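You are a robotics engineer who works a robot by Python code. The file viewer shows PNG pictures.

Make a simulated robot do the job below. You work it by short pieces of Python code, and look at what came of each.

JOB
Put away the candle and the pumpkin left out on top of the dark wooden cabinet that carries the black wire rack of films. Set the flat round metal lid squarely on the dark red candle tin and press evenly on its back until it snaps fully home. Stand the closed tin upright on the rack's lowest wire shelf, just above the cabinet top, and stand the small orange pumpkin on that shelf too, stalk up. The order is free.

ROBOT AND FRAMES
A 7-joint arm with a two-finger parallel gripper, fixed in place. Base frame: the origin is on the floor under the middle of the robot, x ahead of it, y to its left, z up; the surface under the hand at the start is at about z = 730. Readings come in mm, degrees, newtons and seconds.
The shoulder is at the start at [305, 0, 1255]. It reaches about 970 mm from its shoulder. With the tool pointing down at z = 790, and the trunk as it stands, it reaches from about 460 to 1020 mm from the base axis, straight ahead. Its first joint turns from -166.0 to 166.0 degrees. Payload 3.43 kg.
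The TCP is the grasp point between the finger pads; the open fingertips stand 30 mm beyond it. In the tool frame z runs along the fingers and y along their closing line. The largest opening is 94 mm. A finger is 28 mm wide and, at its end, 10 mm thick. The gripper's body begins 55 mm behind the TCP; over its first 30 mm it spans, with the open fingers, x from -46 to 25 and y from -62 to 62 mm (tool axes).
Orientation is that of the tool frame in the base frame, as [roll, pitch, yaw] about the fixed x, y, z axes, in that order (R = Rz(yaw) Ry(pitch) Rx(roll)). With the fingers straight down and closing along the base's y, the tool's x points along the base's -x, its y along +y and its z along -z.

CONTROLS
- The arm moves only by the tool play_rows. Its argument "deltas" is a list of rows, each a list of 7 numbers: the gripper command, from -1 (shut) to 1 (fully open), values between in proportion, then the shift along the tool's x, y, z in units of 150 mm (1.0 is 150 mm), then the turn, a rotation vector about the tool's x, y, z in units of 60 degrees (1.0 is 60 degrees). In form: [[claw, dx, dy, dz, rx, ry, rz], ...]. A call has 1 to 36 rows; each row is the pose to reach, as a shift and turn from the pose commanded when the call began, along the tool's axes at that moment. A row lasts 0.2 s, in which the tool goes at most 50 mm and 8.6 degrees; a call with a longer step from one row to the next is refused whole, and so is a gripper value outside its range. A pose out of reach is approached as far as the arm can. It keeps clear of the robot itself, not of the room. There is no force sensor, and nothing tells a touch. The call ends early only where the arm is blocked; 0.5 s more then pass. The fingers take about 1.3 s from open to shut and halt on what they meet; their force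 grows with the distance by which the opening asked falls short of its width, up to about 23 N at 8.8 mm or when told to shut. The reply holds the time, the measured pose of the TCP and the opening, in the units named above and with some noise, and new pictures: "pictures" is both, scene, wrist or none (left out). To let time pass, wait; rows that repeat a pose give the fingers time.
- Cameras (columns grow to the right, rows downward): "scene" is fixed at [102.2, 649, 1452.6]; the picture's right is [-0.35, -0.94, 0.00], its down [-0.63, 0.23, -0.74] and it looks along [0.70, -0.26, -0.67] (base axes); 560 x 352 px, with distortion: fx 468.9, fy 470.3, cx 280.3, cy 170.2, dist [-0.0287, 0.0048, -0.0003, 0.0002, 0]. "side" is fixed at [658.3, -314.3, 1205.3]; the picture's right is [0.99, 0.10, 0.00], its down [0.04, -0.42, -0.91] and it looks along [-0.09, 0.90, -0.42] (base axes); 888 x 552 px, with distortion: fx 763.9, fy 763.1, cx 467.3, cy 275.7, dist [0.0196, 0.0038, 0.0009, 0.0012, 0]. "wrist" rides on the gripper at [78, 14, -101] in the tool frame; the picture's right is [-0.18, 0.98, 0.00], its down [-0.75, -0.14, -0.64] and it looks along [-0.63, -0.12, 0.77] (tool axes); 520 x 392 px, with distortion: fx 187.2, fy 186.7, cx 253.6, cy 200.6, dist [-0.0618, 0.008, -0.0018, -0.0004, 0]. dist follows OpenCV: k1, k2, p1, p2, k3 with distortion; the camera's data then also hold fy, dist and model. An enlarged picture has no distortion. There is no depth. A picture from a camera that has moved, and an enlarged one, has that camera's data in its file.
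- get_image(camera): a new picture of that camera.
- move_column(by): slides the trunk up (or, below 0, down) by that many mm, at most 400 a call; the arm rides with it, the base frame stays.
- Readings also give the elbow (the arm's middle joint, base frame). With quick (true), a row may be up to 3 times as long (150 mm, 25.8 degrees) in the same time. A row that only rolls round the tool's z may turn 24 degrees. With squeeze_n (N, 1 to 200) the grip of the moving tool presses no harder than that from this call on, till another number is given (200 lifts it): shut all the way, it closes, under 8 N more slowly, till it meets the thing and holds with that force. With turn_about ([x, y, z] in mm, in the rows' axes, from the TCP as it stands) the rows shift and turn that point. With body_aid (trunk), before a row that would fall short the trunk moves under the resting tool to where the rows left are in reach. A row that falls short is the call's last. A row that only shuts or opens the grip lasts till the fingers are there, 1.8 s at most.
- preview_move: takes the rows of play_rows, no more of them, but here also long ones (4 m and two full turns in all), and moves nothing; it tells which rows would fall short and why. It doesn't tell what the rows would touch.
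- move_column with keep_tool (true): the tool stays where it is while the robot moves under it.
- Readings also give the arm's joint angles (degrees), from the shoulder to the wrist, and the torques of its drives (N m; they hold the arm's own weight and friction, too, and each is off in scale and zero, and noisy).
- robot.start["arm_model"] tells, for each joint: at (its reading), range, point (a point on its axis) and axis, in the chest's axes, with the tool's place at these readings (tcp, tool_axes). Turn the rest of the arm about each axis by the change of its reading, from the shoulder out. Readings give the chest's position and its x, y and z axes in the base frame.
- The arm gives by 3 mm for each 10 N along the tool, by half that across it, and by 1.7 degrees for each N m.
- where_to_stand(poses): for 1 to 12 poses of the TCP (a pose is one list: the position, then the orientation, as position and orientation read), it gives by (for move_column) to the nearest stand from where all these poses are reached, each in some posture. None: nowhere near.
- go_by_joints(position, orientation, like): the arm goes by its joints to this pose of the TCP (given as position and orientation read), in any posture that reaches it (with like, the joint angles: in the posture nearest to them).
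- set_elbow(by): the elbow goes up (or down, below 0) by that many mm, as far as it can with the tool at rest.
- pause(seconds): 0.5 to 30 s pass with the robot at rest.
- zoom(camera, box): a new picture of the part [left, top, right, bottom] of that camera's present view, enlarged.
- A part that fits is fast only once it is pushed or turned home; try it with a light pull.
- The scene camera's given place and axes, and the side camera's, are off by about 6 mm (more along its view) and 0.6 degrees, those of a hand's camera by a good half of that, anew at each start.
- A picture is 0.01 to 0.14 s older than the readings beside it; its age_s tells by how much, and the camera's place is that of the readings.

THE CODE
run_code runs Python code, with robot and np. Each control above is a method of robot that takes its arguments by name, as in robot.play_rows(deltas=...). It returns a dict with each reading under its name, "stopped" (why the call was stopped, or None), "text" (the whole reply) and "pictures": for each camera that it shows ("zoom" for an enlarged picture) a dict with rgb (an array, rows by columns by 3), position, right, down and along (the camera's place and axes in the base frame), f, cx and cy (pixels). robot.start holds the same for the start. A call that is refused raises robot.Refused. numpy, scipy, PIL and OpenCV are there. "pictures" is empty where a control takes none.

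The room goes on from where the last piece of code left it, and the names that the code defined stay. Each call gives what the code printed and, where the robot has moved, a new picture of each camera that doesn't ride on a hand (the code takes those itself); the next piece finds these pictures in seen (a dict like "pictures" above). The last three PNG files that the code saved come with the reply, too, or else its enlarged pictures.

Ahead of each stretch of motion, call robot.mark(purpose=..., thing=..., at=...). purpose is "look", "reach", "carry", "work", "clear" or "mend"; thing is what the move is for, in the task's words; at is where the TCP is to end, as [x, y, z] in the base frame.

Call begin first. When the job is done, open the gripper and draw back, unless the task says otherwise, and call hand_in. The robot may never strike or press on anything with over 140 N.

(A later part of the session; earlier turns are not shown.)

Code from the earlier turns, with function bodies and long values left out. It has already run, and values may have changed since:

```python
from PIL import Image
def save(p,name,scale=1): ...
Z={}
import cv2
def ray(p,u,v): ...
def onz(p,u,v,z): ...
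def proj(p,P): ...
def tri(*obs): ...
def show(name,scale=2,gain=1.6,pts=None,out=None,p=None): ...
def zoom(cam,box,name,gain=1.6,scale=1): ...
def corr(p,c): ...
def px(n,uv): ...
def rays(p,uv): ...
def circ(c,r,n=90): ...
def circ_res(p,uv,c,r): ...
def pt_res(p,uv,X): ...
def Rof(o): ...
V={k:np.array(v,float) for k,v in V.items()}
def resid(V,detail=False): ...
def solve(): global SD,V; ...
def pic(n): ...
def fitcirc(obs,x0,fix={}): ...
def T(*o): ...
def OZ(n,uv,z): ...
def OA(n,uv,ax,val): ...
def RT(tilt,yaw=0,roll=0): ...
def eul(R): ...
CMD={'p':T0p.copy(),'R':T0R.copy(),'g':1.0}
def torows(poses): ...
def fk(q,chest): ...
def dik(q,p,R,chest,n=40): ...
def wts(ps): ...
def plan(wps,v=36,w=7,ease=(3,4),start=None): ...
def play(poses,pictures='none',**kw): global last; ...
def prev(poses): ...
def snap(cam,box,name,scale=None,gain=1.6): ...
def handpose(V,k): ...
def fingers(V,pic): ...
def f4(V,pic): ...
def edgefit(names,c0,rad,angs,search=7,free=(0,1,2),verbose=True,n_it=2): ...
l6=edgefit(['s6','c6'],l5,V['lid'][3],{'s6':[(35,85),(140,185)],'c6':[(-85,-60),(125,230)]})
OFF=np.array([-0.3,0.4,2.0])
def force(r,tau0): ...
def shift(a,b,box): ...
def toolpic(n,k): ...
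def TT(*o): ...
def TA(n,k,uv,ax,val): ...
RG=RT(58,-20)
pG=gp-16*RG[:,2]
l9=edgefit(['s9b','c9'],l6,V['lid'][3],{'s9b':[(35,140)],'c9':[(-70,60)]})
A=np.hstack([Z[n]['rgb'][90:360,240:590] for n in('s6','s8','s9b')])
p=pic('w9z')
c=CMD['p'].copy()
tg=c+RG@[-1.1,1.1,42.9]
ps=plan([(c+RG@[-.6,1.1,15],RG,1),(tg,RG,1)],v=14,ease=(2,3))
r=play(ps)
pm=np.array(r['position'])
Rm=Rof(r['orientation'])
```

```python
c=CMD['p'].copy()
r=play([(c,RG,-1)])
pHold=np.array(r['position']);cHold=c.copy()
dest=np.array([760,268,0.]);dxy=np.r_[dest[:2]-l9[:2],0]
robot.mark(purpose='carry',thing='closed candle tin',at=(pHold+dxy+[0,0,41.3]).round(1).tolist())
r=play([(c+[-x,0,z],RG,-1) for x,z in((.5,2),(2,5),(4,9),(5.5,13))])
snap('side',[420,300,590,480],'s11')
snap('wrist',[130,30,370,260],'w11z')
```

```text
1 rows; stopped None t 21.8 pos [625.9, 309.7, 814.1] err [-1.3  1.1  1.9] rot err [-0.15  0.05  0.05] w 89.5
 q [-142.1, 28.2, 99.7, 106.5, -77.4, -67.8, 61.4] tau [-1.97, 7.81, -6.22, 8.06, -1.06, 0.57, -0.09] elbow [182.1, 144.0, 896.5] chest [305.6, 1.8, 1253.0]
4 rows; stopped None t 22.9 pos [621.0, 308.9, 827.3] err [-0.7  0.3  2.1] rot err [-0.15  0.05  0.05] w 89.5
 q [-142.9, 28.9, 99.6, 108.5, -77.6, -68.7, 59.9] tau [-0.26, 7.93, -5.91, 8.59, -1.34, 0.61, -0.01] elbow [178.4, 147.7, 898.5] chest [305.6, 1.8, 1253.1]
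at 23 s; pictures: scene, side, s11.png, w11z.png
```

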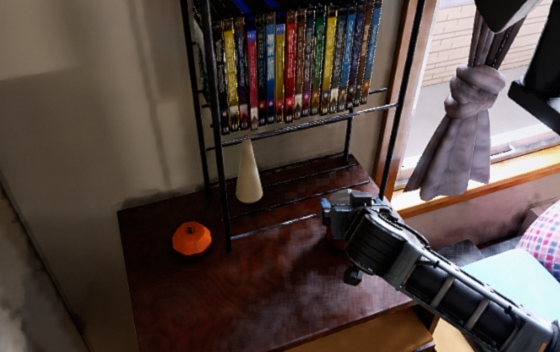

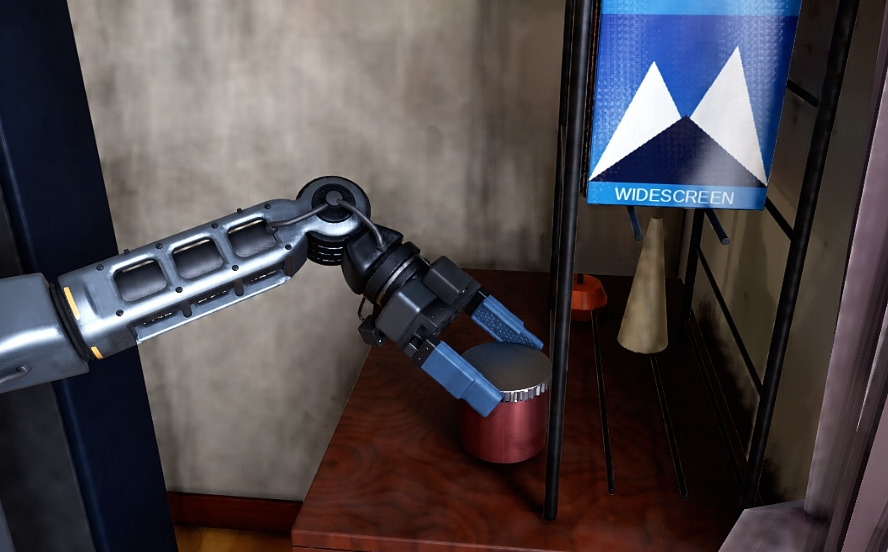

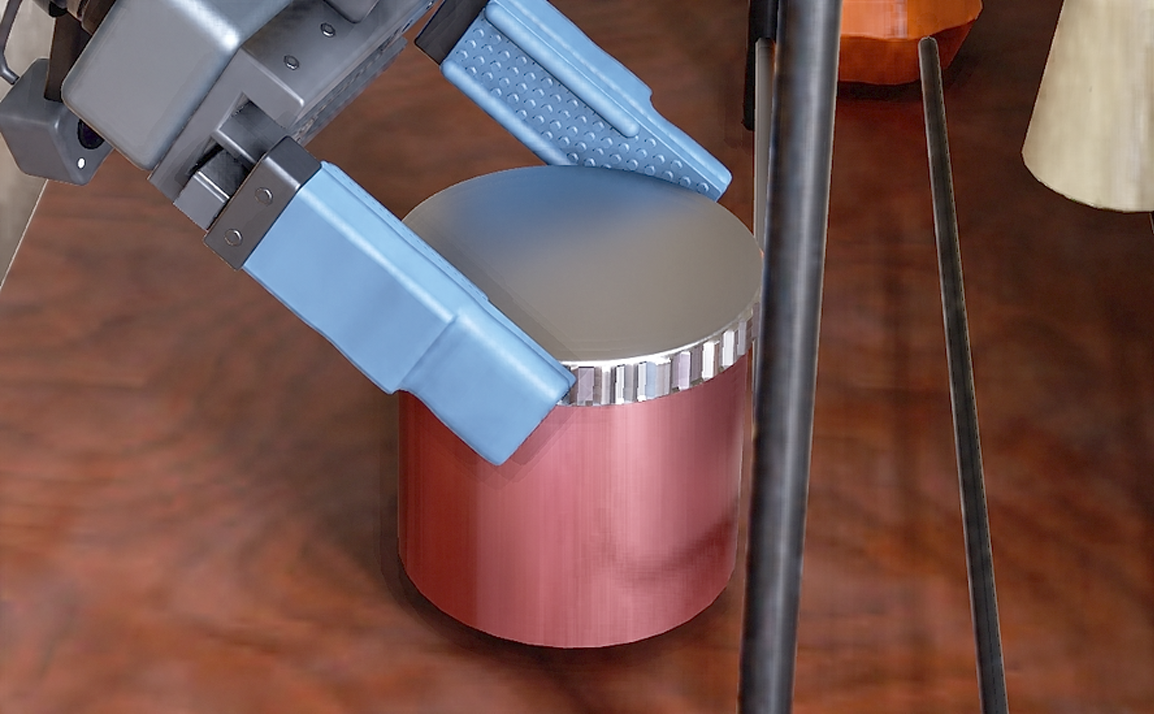

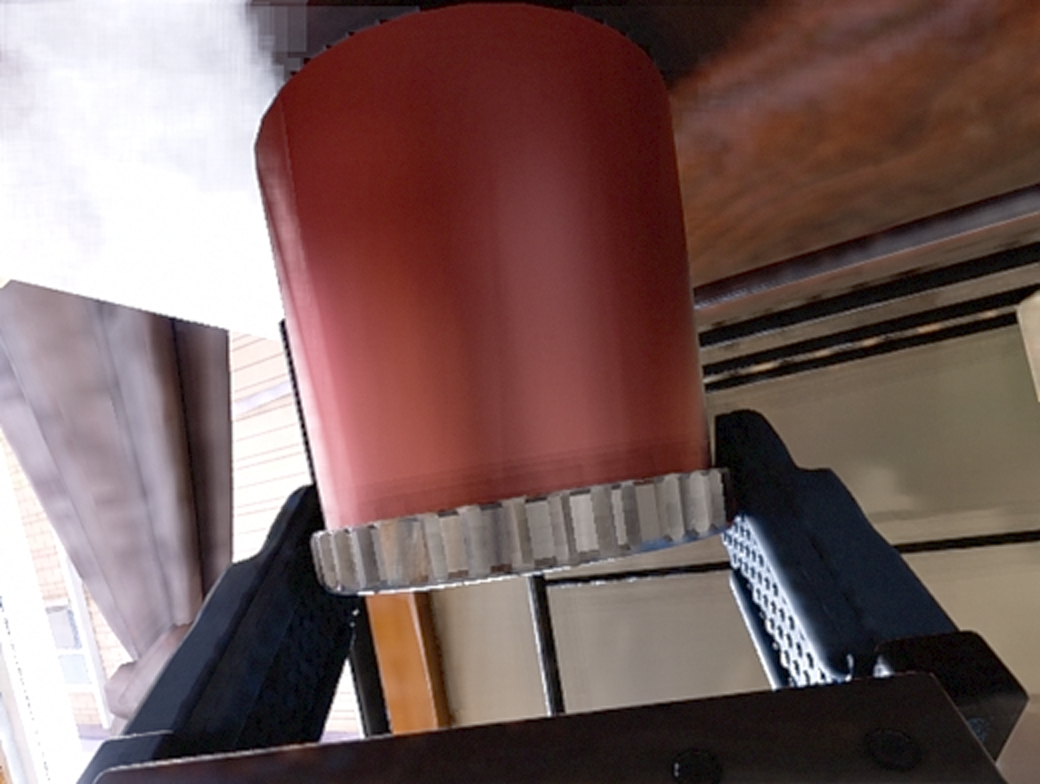

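```python
c=cHold
ps=plan([(c+[-6.5,0,44],RG,-1),(c+[8,-1,55],RG,-1),(c+dxy*[.6,.45,0]+[0,0,55],RG,-1),(c+dxy*[.97,.96,0]+[0,0,51],RG,-1),(c+dxy+[0,0,44.5],RG,-1)],v=20,ease=(3,4))
ps+=[(c+dxy+[0,0,z],RG,-1) for z in (42,40.3)]
for p,R,g in ps: print((p-c).round(1),end=' ')
prev(ps)
r=play(ps)
snap('side',[540,270,760,500],'s12')
snap('wrist',[130,30,370,260],'w12z')
snap('scene',[290,130,400,230],'c12')
```

```text
[-5.9  0.  19.1] [-6.4  0.  31.3] [-3.9 -0.2 48.8] [12.6 -1.5 55. ] [30.6 -4.8 55. ] [48.4 -9.2 55. ] [ 66.  -14.2  55. ] [ 83.4 -20.   54.9] [100.2 -27.1  53.9] [112.7 -32.6  52.3] [120.  -35.7  48.7] [121.7 -36.4  44.5] [121.7 -36.4  42. ] [121.7 -36.4  40.3] 14 every row is in reach
14 rows; stopped None t 26.0 pos [748.2, 272.0, 854.0] err [-0.7 -0.2  1.5] rot err [-0.15  0.05  0.05] w 89.5
 q [-115.1, 27.8, 86.4, 106.2, -67.6, -61.6, 45.0] tau [-0.37, 11.06, -6.65, 8.79, -0.8, 0.74, -0.16] elbow [260.8, 188.5, 897.7] chest [305.8, 1.9, 1253.0]
at 26 s; pictures: scene, side, s12.png, w12z.png, c12.png
```

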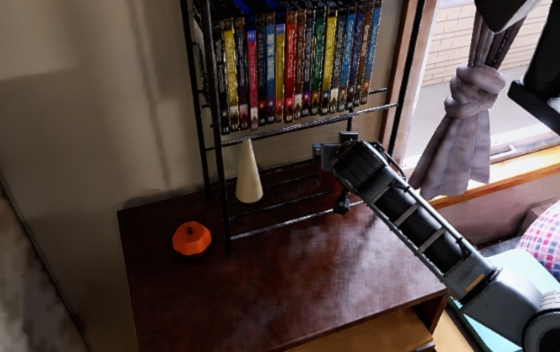

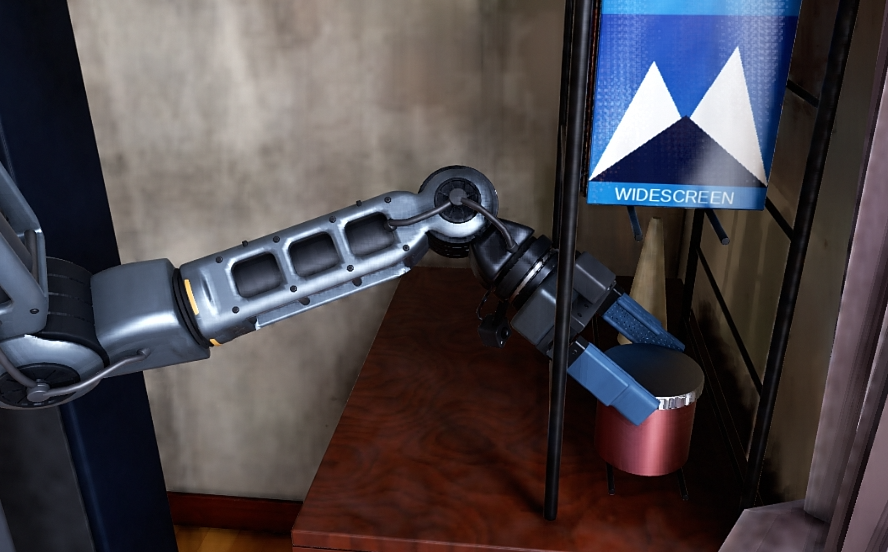

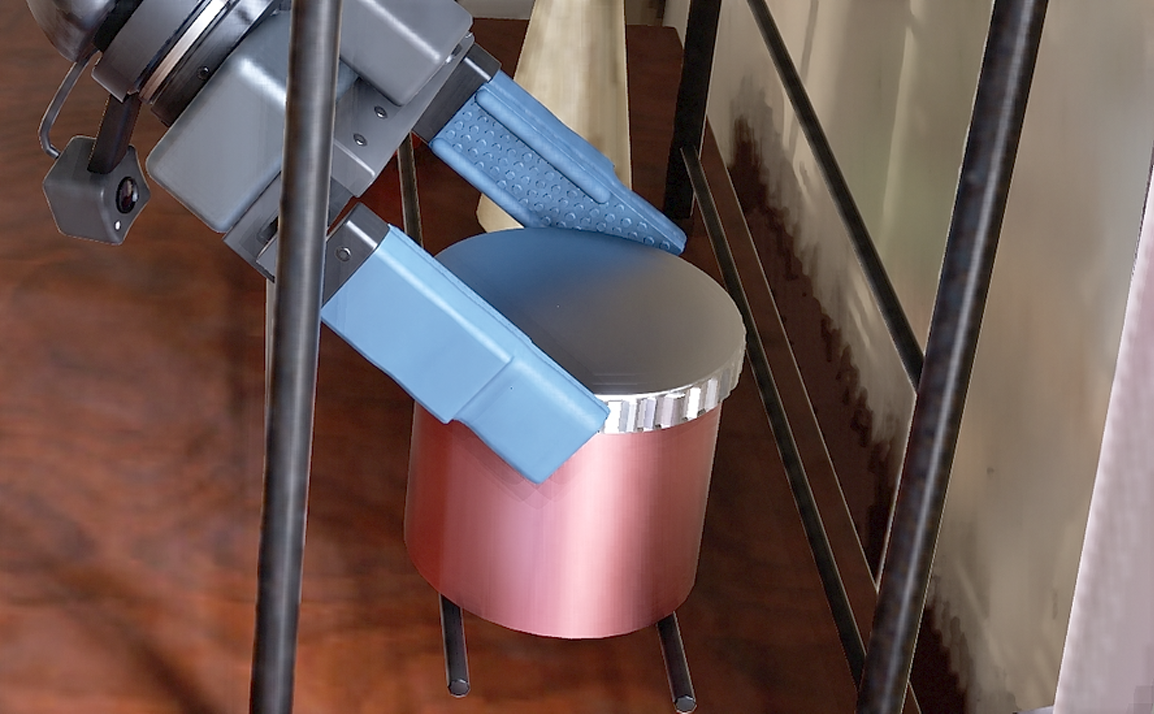

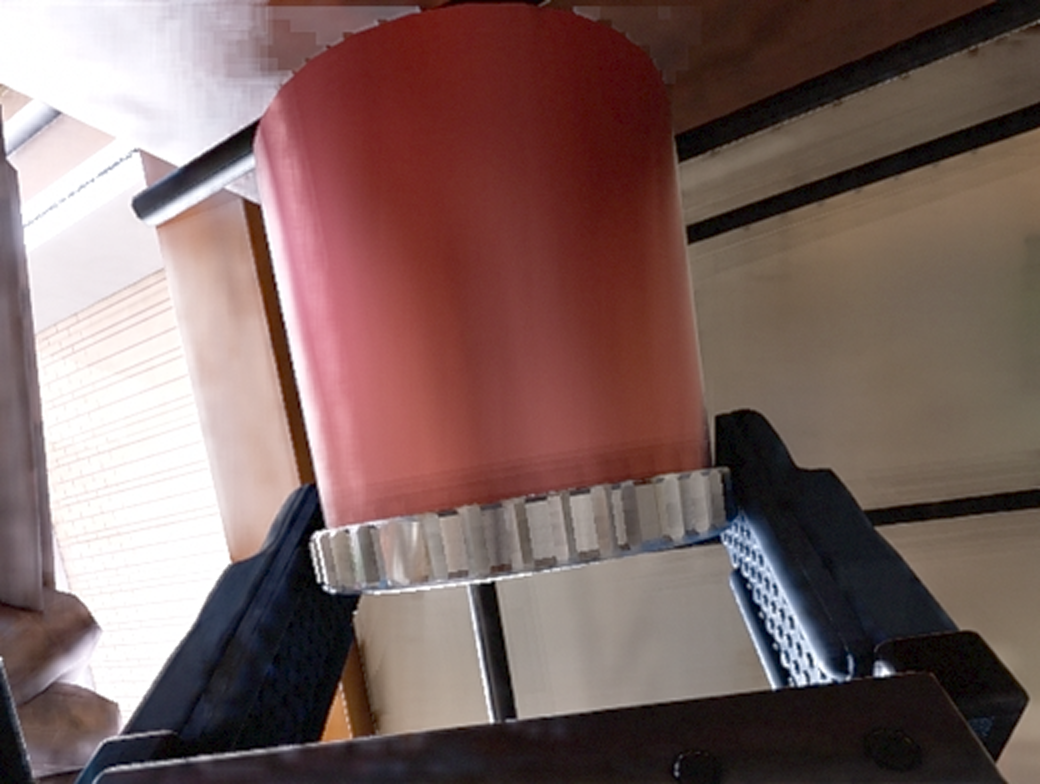

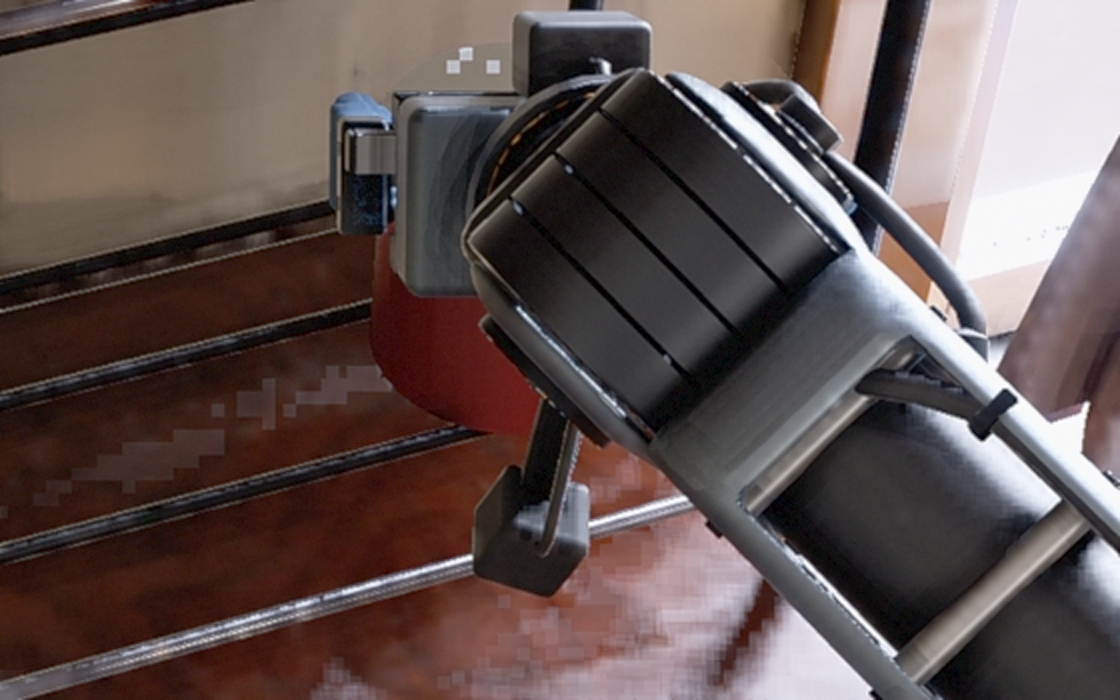

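```python
b12=edgefit(['s12','c12'],[760.5,267,770],V['tin'][3],{'s12':[(190,335)],'c12':[(85,165)]})
c=CMD['p'].copy()
r=play([(c+[0,0,-1.2],RG,-1),(c+[0,0,-2.3],RG,-1)])
snap('side',[540,270,760,500],'s13')
snap('scene',[290,130,400,230],'c13')
b13=edgefit(['s13','c13'],b12,V['tin'][3],{'s13':[(190,335)],'c13':[(85,165)]})
print('tin',shift('s12','s13',(480,600,650,660)),'lid',shift('s12','s13',(620,380,730,440)),'finger',shift('s12','s13',(420,340,600,490)),'mm/px',720/Z['s13']['f'])
```

```text
[758.88 266.51 770.28] mad 0.05
2 rows; stopped None t 26.4 pos [748.3, 271.9, 853.9] err [-0.6 -0.3  3.7] rot err [-0.02  0.11  0.12] w 89.5
 q [-115.1, 27.8, 86.4, 106.1, -67.7, -61.5, 45.2] tau [-1.42, 11.39, -5.55, 4.49, 0.23, 0.41, -0.11] elbow [260.8, 188.5, 897.7] chest [305.6, 1.7, 1253.2]
[759.03 266.42 770.05] mad 0.08
tin (array([0.39, 0.65]), 0.999) lid (array([0.43, 0.75]), 0.99) finger (array([0.35, 0.81]), 0.998) mm/px 0.39395929087327647
at 26 s; pictures: scene, side, s13.png, c13.png
```

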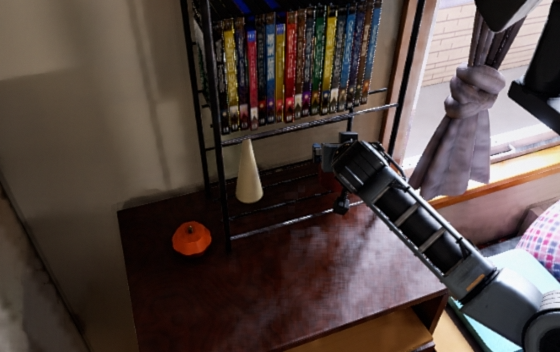

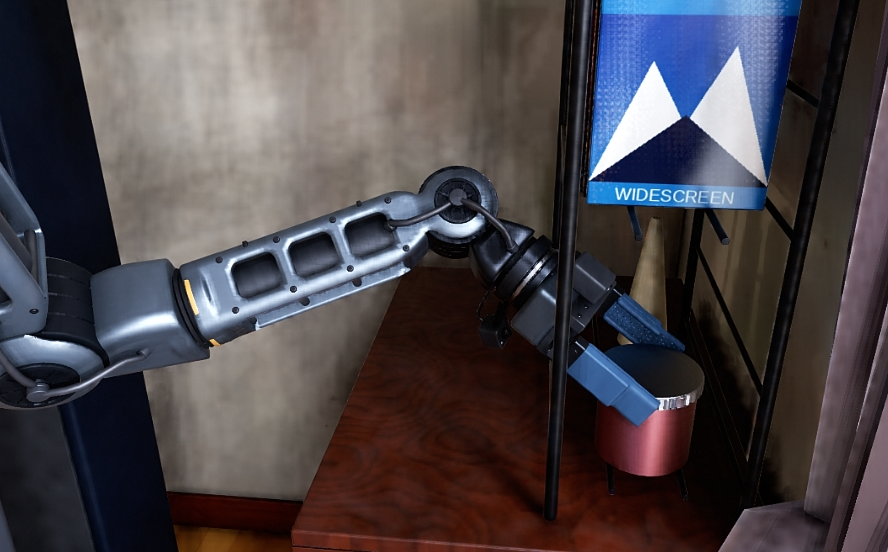

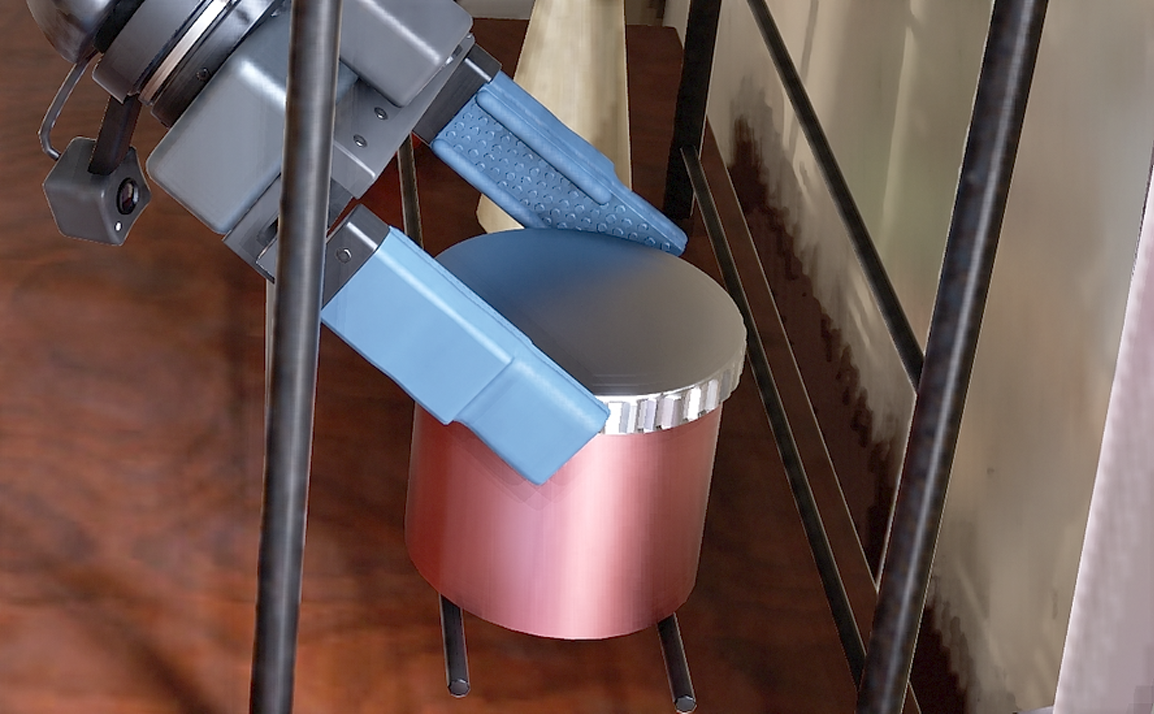

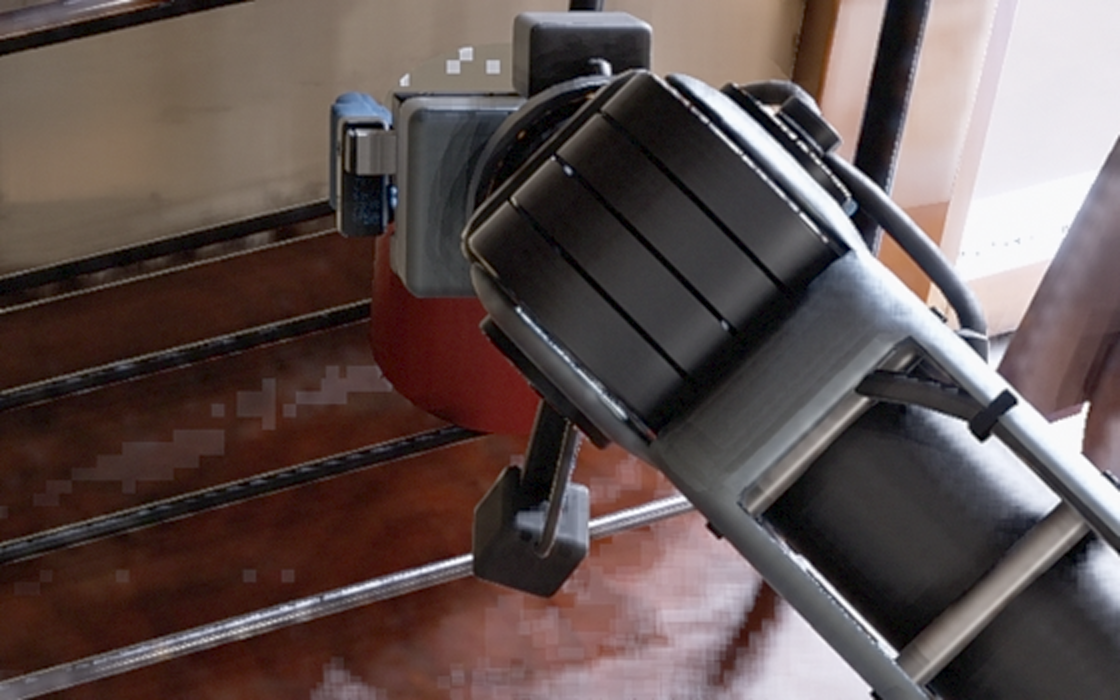

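```python
tinP=b13.copy()
def topview(n,z,c,half=75,ppm=5):
    p=pic(n);g=np.arange(-half,half,1/ppm)
    X,Y=np.meshgrid(-g,-g,indexing='ij')  # up = +x, left = +y
    P=np.stack([c[0]+X.ravel(),c[1]+Y.ravel(),np.full(X.size,z)],1)
    uv=proj(p,P).astype(np.float32).reshape(*X.shape,2)
    a=(255*(p['rgb']/255.)**(1/1.8)).astype(np.uint8)
    return cv2.remap(a,uv[...,0],uv[...,1],cv2.INTER_CUBIC)
pc=np.array([713.6,596.8,755.2])
ims=[]
for n in('pump_sc','pump_w'):
    a=topview(n,pc[2],pc,half=60)
    for rr in(36,38): cv2.circle(a,(300,300),rr*5,(0,255,0),1)
    ims.append(a)
Image.fromarray(np.hstack(ims)).save('top.png')
ims=[]
for n in('pump_sc','pump_w'):
    a=topview(n,776.4,pc,half=60)
    for rr in(27,): cv2.circle(a,(300,300),rr*5,(0,255,0),1)
    ims.append(a)
Image.fromarray(np.hstack(ims)).save('top2.png')
for k in('stalk','fFL','w2L','cone'):print(k,V[k])
print('post width',np.linalg.norm(OA('pump_sc',(745,480),0,679.2)-OA('pump_sc',(802,470),0,679.2)),np.linalg.norm(OA('ends_side',(47,400),1,204)-OA('ends_side',(115,404),1,204)))
```

```text
stalk [713.7  597.39 787.54]
fFL [679.3  534.38 735.39]
w2L [729.04 534.15 767.38]
cone [780.09 459.83 919.67]
post width 11.229425630903865 11.701709276853462
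at 26 s; pictures: top.png, top2.png
```

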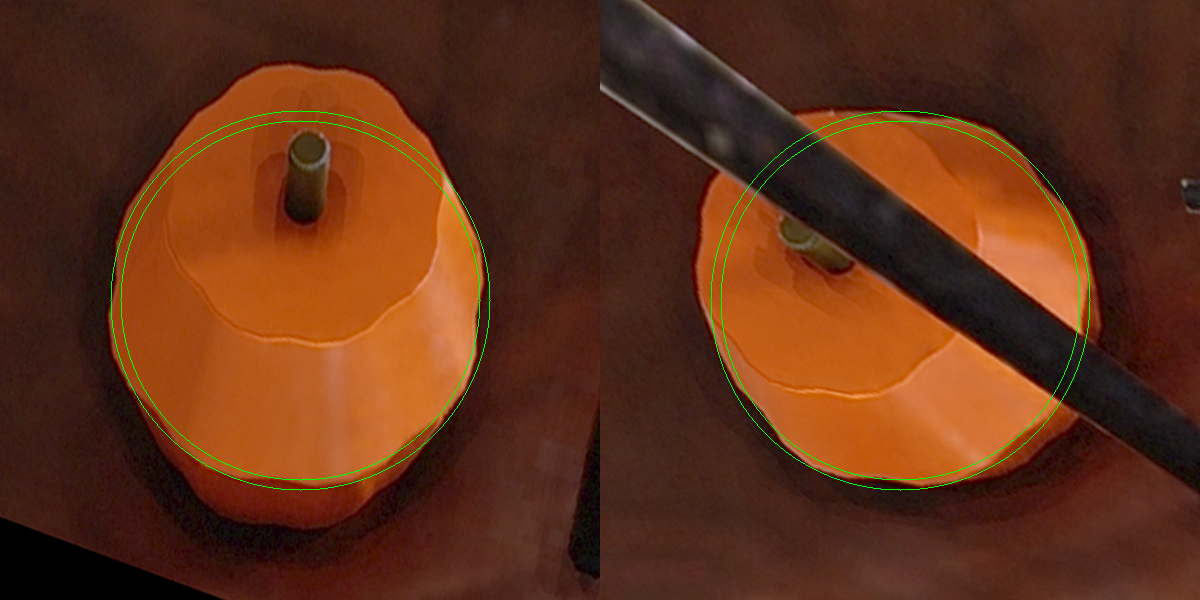

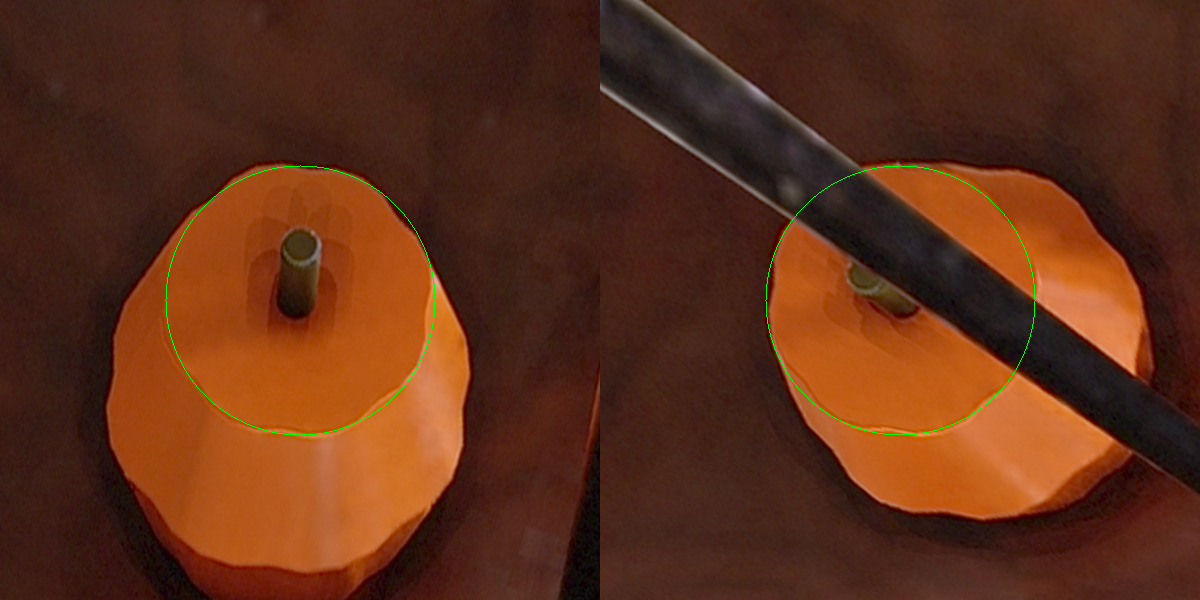

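```python
pc=np.array([713.6,597.3,755.2])
RP=RT(50,-18)
gP=84/94*2-1
pGP=pc-RP@[2,0,17]
pPreP=pGP-58*RP[:,2]
DROP=130
def boxpts(x0,x1,y0,y1,z0,z1,s=4):
    g=[np.linspace(a,b,max(2,int((b-a)/s)+1)) for a,b in((x0,x1),(y0,y1),(z0,z1))]
    P=np.stack(np.meshgrid(*g,indexing='ij'),-1).reshape(-1,3)
    m=np.zeros(len(P),bool)
    for k,(a,b) in enumerate(((x0,x1),(y0,y1),(z0,z1))): m|=np.isclose(P[:,k],a)|np.isclose(P[:,k],b)
    return P[m]
def hand(w):
    h=w/2;L=[]
    for s in(1,-1):
        for b in((-14,14,h,h+10,1,30),(-14,14,h,h+14.5,-42,1),(-16,16,h,h+16,-62,-42)):
            P=boxpts(*b);P[:,1]*=s;L.append(P)
    L+=[boxpts(-26,26,-50,50,-110,-55),boxpts(-49,-25,-22,22,-102,-62),boxpts(-38,38,-38,38,-165,-110,6),boxpts(65,105,0,28,-135,-90),boxpts(-40,40,-55,55,-245,-165,8)]
    return np.vstack(L)
def cyl(P,c,r,z0,z1):
    a=np.linalg.norm(P[:,:2]-c[:2],axis=1)-r;b=np.maximum(z0-P[:,2],P[:,2]-z1)
    return np.where((a>0)&(b>0),np.hypot(a,b),np.maximum(a,b)).min()
def bx(P,lo,hi):
    d=np.maximum(np.array(lo)-P,P-np.array(hi));return (np.linalg.norm(np.maximum(d,0),axis=1)+np.minimum(d.max(1),0)).min()
def clear(poses,w,extra=None,off=OFF,pump=None):
    H=hand(w);best={}
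    if extra is not None:H=np.vstack([H,extra])
    for i,(p,R,g) in enumerate(poses):
        P=H@R.T+p+off
        d={'postL':cyl(P,np.array([679.3,534.4]),6,730,1500),'postR':cyl(P,np.array([679.3,204]),6,730,1500),'shelf':bx(P,[676,204,764],[842,534.5,770.2]),'upper':bx(P,[676,204,993],[842,534.5,1300]),'top':bx(P,[460,171,0],[866,728,730]),
           'tin':min(cyl(P,tinP,42,770,850),cyl(P,tinP,45,840,851)),'cone':min(cyl(P,np.array([780,459.8]),28-i2*2.2,770+i2*15,785+i2*15) for i2 in range(10))}
        if pump is not None:d['pump']=min(cyl(P,pump,38,pump[2]-8,pump[2]+8),cyl(P,pump,33,pump[2]-25,pump[2]+21))
        for k,v in d.items():
            if k not in best or v<best[k][0]:best[k]=(round(float(v),1),i)
    print(best)
c=CMD['p'].copy();hd=np.array([np.cos(np.radians(20)),-np.sin(np.radians(20)),0])
out=plan([(c-40*hd+[0,0,10],RG,1),(c-95*hd+[0,0,24],RG,1),(np.array([605,400,895]),RT(55,-19),1),(np.array([600,530,915]),RT(52,-18),gP),(np.array([625,603,928]),RP,gP),(pPreP-OFF+[0,0,DROP],RP,gP)],v=36,ease=(4,4),start=(c,RG,1))
prev(out);clear(out,94)
for p,R,g in out:print(p.round(0),round(g,2),end='; ')
print()
ins=[(pPreP-OFF+[0,0,z],RP,gP) for z in(100,50,0)]+[(pGP-OFF-s*RP[:,2],RP,gP) for s in(45,30,20,10,0)]
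clear(ins,84,pump=pc)
q=np.array(r['joint angles']);ch=np.array(r['chest position'])
for p,R,g in out: q,pts,e=dik(q,p,R,ch,n=4)
print(q.round(0),pts[3].round(0),e)
q,pts,e=dik(q,pGP+[0,0,DROP],RP,ch);print(q.round(0),(pts[3]-[0,0,DROP]).round(0),e)
prev(out+[(pGP+[0,0,DROP],RP,gP),(pGP+[0,0,DROP-10],RP,gP)])
```

```text
16 every row is in reach
{'postL': (11.4, 15), 'postR': (19.2, 0), 'shelf': (56.4, 0), 'upper': (33.1, 0), 'top': (83.0, 0), 'tin': (-0.3, 0), 'cone': (105.0, 1)}
[741. 275. 852.] 1.0; [725. 281. 857.] 1.0; [700. 290. 863.] 1.0; [667. 300. 872.] 1.0; [641. 322. 880.] 1.0; [621. 351. 886.] 1.0; [608. 383. 892.] 1.0; [604. 418. 898.] 0.99; [602. 453. 904.] 0.92; [601. 488. 909.] 0.84; [600. 523. 914.] 0.79; [604. 558. 919.] 0.79; [616. 591. 925.] 0.79; [635. 608. 930.] 0.79; [652. 613. 932.] 0.79; [660. 614. 933.] 0.79; 
{'postL': (7.9, 6), 'postR': (333.7, 7), 'shelf': (8.4, 7), 'upper': (75.3, 0), 'top': (7.7, 7), 'tin': (236.6, 7), 'cone': (76.2, 7), 'pump': (4.0, 6)}
[ -95.   62.   64.   51. -100.  -74.   75.] [ 308.  367. 1083.] 3.770565843246231e-13
[ -89.   61.   64.   46. -100.  -71.   78.] [344. 360. 944.] 2.2737367544323206e-13
18 would fall short: row 17, 18 (row 17: the arm would meet the robot's body; short by 47.0 mm and 0.0 degrees; the last pose is in reach with the trunk moved by -150.0 mm; with body_aid the robot looks for a place from which the rows are in reach)
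at 26 s; pictures: scene, side
```

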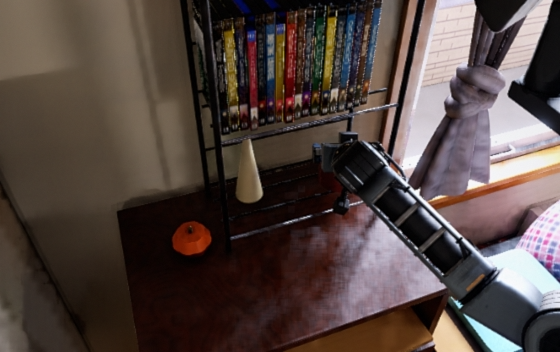

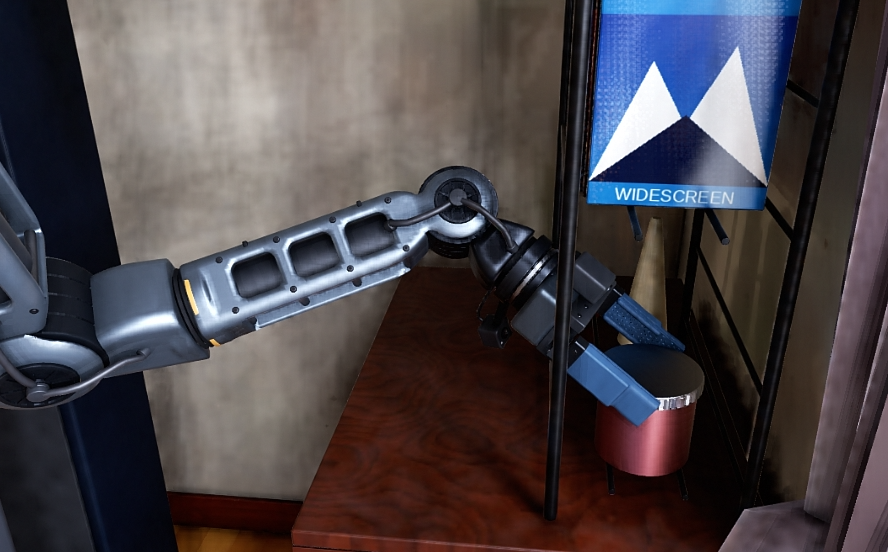

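```python
for tilt,yaw in((50,-18),(50,-12),(54,-15),(45,-15)):
    R_=RT(tilt,yaw);pg=pc-R_@[2,0,17]
    for D in(130,180,230,280,330):
        s=out[:8]+[(np.array([600,530,790+D]),R_,1),(pg-58*R_[:,2]+[0,0,D],R_,1)]+[(pg-k*R_[:,2]+[0,0,D],R_,1) for k in(40,20,0)]
        wr=pg-205*R_[:,2]+[0,0,D]
        print(tilt,yaw,D,round(np.linalg.norm(wr-[304,0,1254])),robot.preview_move(deltas=torows(s))['text'][:150])
```

```text
50 -18 130 731 would fall short: row 10, 11, 12, 13 (row 10: the arm would meet the robot's body; short by 10.0 mm and 0.0 degrees; the last pose is in reach with th
50 -18 180 717 would fall short: row 10, 13 (row 10: the arm would meet the robot's body; short by 3.0 mm and 0.0 degrees; the last pose is in reach with the trunk m
50 -18 230 707 would fall short: row 11, 13 (row 11: the arm would meet the robot's body; short by 8.0 mm and 0.0 degrees; the last pose is in reach with the trunk m
50 -18 280 700 would fall short: row 12 (row 12: the arm would meet the robot's body; short by 20.0 mm and 0.0 degrees; another posture of the arm reaches the last p
50 -18 330 696 would fall short: row 12 (row 12: the arm would meet the robot's body; short by 20.0 mm and 0.0 degrees; the last pose is in reach with the trunk move
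50 -12 130 714 every row is in reach
50 -12 180 700 would fall short: row 12 (row 12: the arm would meet the robot's body; short by 8.0 mm and 0.0 degrees; another posture of the arm reaches the last po
50 -12 230 689 would fall short: row 13 (row 13: the arm would meet the robot's body; short by 18.0 mm and 0.0 degrees; another posture of the arm reaches the last p
50 -12 280 682 would fall short: row 13 (row 13: the arm would meet the robot's body; short by 7.0 mm and 0.0 degrees; another posture of the arm reaches the last po
50 -12 330 678 every row is in reach
54 -15 130 726 would fall short: row 11, 12, 13 (row 11: the arm would meet the robot's body; short by 14.0 mm and 0.0 degrees; another posture of the arm reaches th
54 -15 180 711 would fall short: row 12 (row 12: the arm would meet the robot's body; short by 18.0 mm and 0.0 degrees; the last pose is in reach with the trunk move
54 -15 230 699 would fall short: row 13 (row 13: the arm would meet the robot's body; short by 20.0 mm and 0.0 degrees; another posture of the arm reaches the last p
54 -15 280 691 would fall short: row 13 (row 13: the arm would meet the robot's body; short by 20.0 mm and 0.0 degrees; another posture of the arm reaches the last p
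54 -15 330 687 would fall short: row 13 (row 13: the arm would meet the robot's body; short by 20.0 mm and 0.0 degrees; the last pose is in reach with the trunk move
45 -15 130 720 would fall short: row 10, 12, 13 (row 10: the arm would meet the robot's body; short by 4.0 mm and 0.0 degrees; another posture of the arm reaches the
45 -15 180 707 would fall short: row 11, 13 (row 11: the arm would meet the robot's body; short by 9.0 mm and 0.0 degrees; the last pose is in reach with the trunk m
45 -15 230 697 would fall short: row 12 (row 12: the arm would meet the robot's body; short by 18.0 mm and 0.0 degrees; the last pose is in reach with the trunk move
45 -15 280 691 would fall short: row 12 (row 12: the arm would meet the robot's body; short by 20.0 mm and 0.0 degrees; another posture of the arm reaches the last p
45 -15 330 688 would fall short: row 12 (row 12: the arm would meet the robot's body; short by 9.0 mm and 0.0 degrees; another posture of the arm reaches the last po
at 26 s; pictures: scene, side
```

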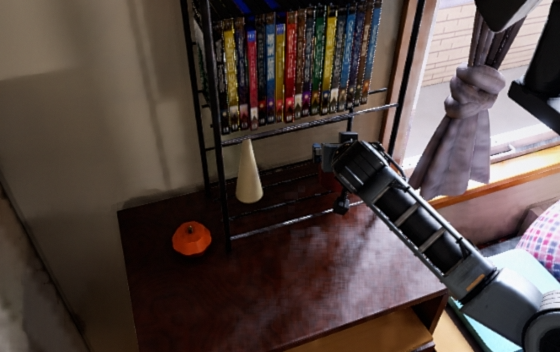

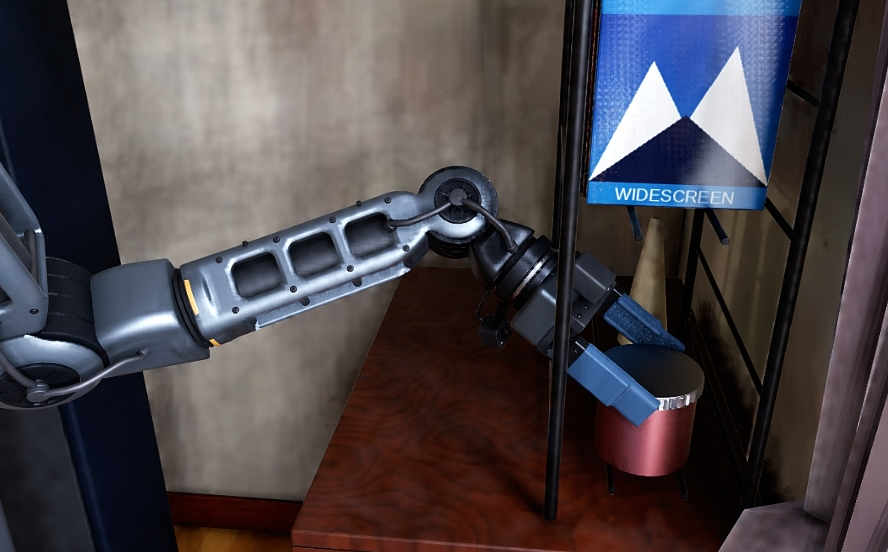

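```python
import re
def fails(s):
    t=robot.preview_move(deltas=torows(s))['text']
    if t.startswith('every'): return [],t
    m=re.match(r'would fall short: rows? ([\d, ]+)',t);return [int(x) for x in re.findall(r'\d+',m.group(1))],t
for tilt,yaw,D in((50,-18,130),(50,-18,250),(50,-12,130),(50,0,130),(50,0,250),(20,0,250),(50,15,250)):
    R_=RT(tilt,yaw);pg=pc-R_@[2,0,17]+[0,0,D]
    s=out[:6]+[(pg+[0,-y,0],R_,1) for y in np.arange(200,-81,-10)]
    f,t=fails(s)
    print(tilt,yaw,D,[(int(s[i-1][0][1]),round(np.linalg.norm(s[i-1][0]-205*R_[:,2]-[304,0,1254]))) for i in f]);print('   ',t[t.find('('):][:200])
```

```text
50 -18 130 [(600, 731), (610, 740), (620, 749), (630, 758), (640, 767), (650, 776), (660, 785), (670, 794), (680, 803)]
    (row 27: the arm would meet the robot's body; short by 10.0 mm and 0.0 degrees; no clear posture reaches the last pose from here; it does with the tool turned by [18.0, -6.0, 23.0] degrees about the b
50 -18 250 [(610, 713), (620, 722), (630, 731), (640, 740), (650, 750), (660, 759), (670, 769), (680, 778)]
    (row 28: the arm would meet the robot's body; short by 9.0 mm and 0.0 degrees; no clear posture reaches the last pose from here; it does with the tool turned by [18.0, -6.0, 23.0] degrees about the ba
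50 -12 130 [(619, 732), (629, 741), (639, 750), (649, 759), (659, 768), (669, 777), (679, 786)]
    (row 29: the arm would meet the robot's body; short by 10.0 mm and 0.0 degrees; no clear posture reaches the last pose from here; it does with the tool turned by [19.0, -4.0, 23.0] degrees about the b
50 0 130 [(647, 726), (657, 735), (667, 744), (677, 753)]
    (row 32: the arm would meet the robot's body; short by 11.0 mm and 0.0 degrees; no clear posture reaches the last pose from here; it does with the tool turned by [10.0, 0.0, 12.0] degrees about the ba
50 0 250 [(627, 680), (667, 717), (677, 726)]
    (row 30: the arm would meet the robot's body; short by 10.0 mm and 0.0 degrees; no clear posture reaches the last pose from here; it does with the tool turned by [19.0, 0.0, 23.0] degrees about the ba
20 0 250 [(477, 585), (497, 601), (507, 610), (517, 618), (527, 626), (537, 635), (547, 643), (557, 652), (567, 660), (577, 669), (587, 678), (597, 686), (607, 695), (617, 704), (627, 713), (637, 721), (647, 730), (657, 739), (667, 748), (677, 757)]
    (row 15: the arm would meet the robot's body; short by 11.0 mm and 0.0 degrees; no clear posture reaches the last pose from here; it does with the tool turned by [28.0, 0.0, 10.0] degrees about the ba
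50 15 250 [(654, 670)]
    (row 33: the arm would meet the robot's body; short by 9.0 mm and 0.0 degrees; the last pose is in reach with the trunk moved by 100.0 mm; with body_aid the robot looks for a place from which the rows
at 26 s; pictures: scene, side
```

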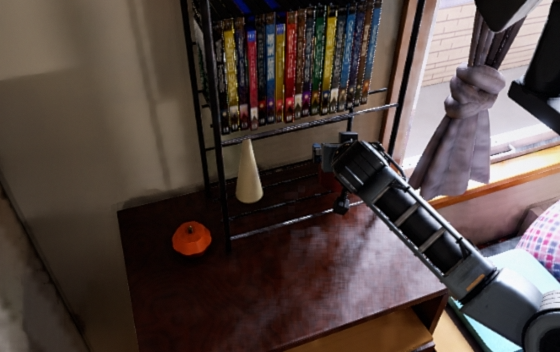

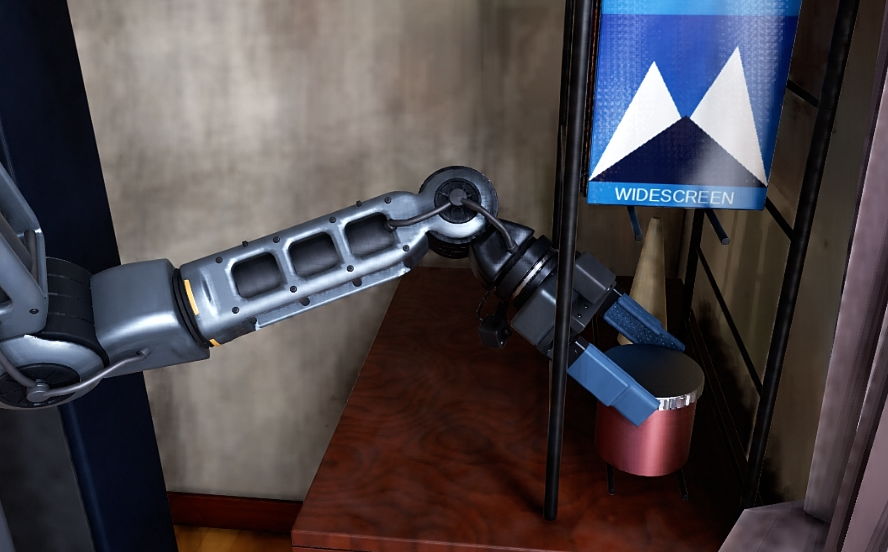

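```python
res=[]
for tilt in(50,53):
  for yaw in(-12,-9):
    for D in(80,105,130,155):
        R_=RT(tilt,yaw);pg=pc-R_@[2,0,17]+[0,0,D]-OFF
        pp=pg-58*R_[:,2]
        o=plan([(c-40*hd+[0,0,10],RG,1),(c-95*hd+[0,0,24],RG,1),(np.array([605,400,870+(pp[2]-870)*.4]),RT(55,(yaw-20)/2),1),(np.array([602,530,870+(pp[2]-870)*.75]),RT(tilt+1,yaw-2),gP),(pp+[-32,-8,-3],R_,gP),(pp,R_,gP)],v=36,ease=(4,4),start=(c,RG,1))
        s=o+[(pg-k*R_[:,2],R_,1) for k in(50,38,26,14,5,0)]+[(pg+[0,y,0],R_,1) for y in range(5,41,5)]
        f,t=fails(s)
        print(tilt,yaw,D,[('way',i) if i<=len(o) else ('in',i-len(o)) if i<=len(o)+6 else 5*(i-len(o)-6) for i in f])
```

```text
50 -12 80 [10, 15, 20, 25, 30, 35, 40]
50 -12 105 [15, 20, 25, 30, 35, 40]
50 -12 130 [('in', 5), ('in', 6), 5, 10, 15, 20, 25, 30, 35, 40]
50 -12 155 [('in', 6), 5, 10, 15, 20, 25, 30, 35, 40]
50 -9 80 [20, 25, 30, 35, 40]
50 -9 105 [25, 30, 35, 40]
50 -9 130 [25, 30, 35, 40]
50 -9 155 [20, 25, 30, 35, 40]
53 -12 80 [10, 15, 20, 25, 30, 35, 40]
53 -12 105 [15, 20, 25, 30, 35, 40]
53 -12 130 [15, 20, 25, 30, 35, 40]
53 -12 155 [5, 10, 15, 20, 25, 30, 35, 40]
53 -9 80 [20, 25, 30, 35, 40]
53 -9 105 [25, 30, 35, 40]
53 -9 130 [25, 30, 35, 40]
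53 -9 155 [25, 30, 35, 40]
at 26 s; pictures: scene, side
```

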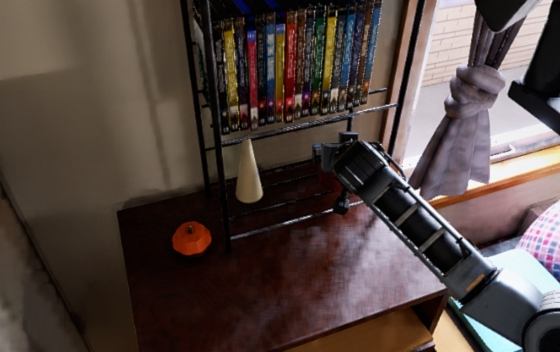

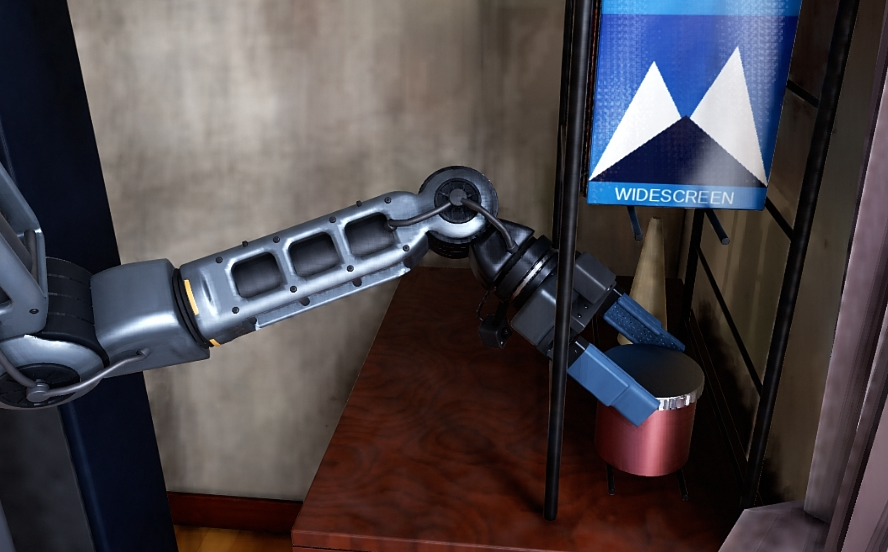

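```python
RP=RT(52,-10);DROP=95
pGP=pc-RP@[2,0,17]
pPreP=pGP-62*RP[:,2]
pp=pPreP-OFF+[0,0,DROP]
c=CMD['p'].copy()
out=plan([(c-40*hd+[0,0,9],RG,1),(c-95*hd+[0,0,20],RG,1),(np.array([607,400,882]),RT(55,-15),1),(np.array([603,530,893]),RT(53,-11),gP),(pp+[-28,-3,-1],RP,gP),(pp,RP,gP)],v=36,ease=(4,4),start=(c,RG,1))
clear(out[2:6],94);clear(out[6:],84)
ins=[(pPreP-OFF+[0,0,z],RP,gP) for z in(95,50,0)];clear(ins,84,pump=pc)
ins=[(pGP-OFF-s*RP[:,2],RP,gP) for s in(45,30,20,10,0)];clear(ins,84,pump=pc)
f,t=fails([(c,RG,1)]+out+[(p+[0,0,DROP],R,g) for p,R,g in ins]);print(t)
assert not f
robot.mark(purpose='clear',thing='closed candle tin',at=(out[3][0]+OFF).round(1).tolist())
r=play([(c,RG,1)])
snap('side',[540,270,760,500],'s14')
snap('wrist',[130,30,370,260],'w14z')
```

```text
{'postL': (125.8, 3), 'postR': (20.4, 0), 'shelf': (65.5, 0), 'upper': (41.8, 0), 'top': (92.1, 0), 'tin': (11.3, 0), 'cone': (108.1, 0)}
{'postL': (11.0, 9), 'postR': (123.1, 0), 'shelf': (90.6, 0), 'upper': (72.6, 9), 'top': (116.5, 0), 'tin': (101.4, 0), 'cone': (114.0, 0)}
{'postL': (11.0, 2), 'postR': (341.1, 2), 'shelf': (25.2, 2), 'upper': (72.6, 0), 'top': (45.9, 2), 'tin': (251.5, 1), 'cone': (111.0, 2), 'pump': (25.6, 2)}
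{'postL': (5.4, 2), 'postR': (332.8, 4), 'shelf': (8.6, 4), 'upper': (129.0, 0), 'top': (7.7, 4), 'tin': (236.6, 4), 'cone': (72.5, 4), 'pump': (4.0, 3)}
every row is in reach
1 rows; stopped None t 27.3 pos [749.3, 272.6, 851.7] err [0.4 0.4 1.5] rot err [ 0.05 -0.02  0.08] w 94.1
 q [-115.0, 27.7, 86.4, 105.7, -67.7, -61.3, 45.6] tau [-1.23, 11.13, -5.94, 7.31, -0.59, 0.61, -0.12] elbow [258.1, 189.2, 899.8] chest [305.7, 1.9, 1252.9]
at 27 s; pictures: scene, side, s14.png, w14z.png
```

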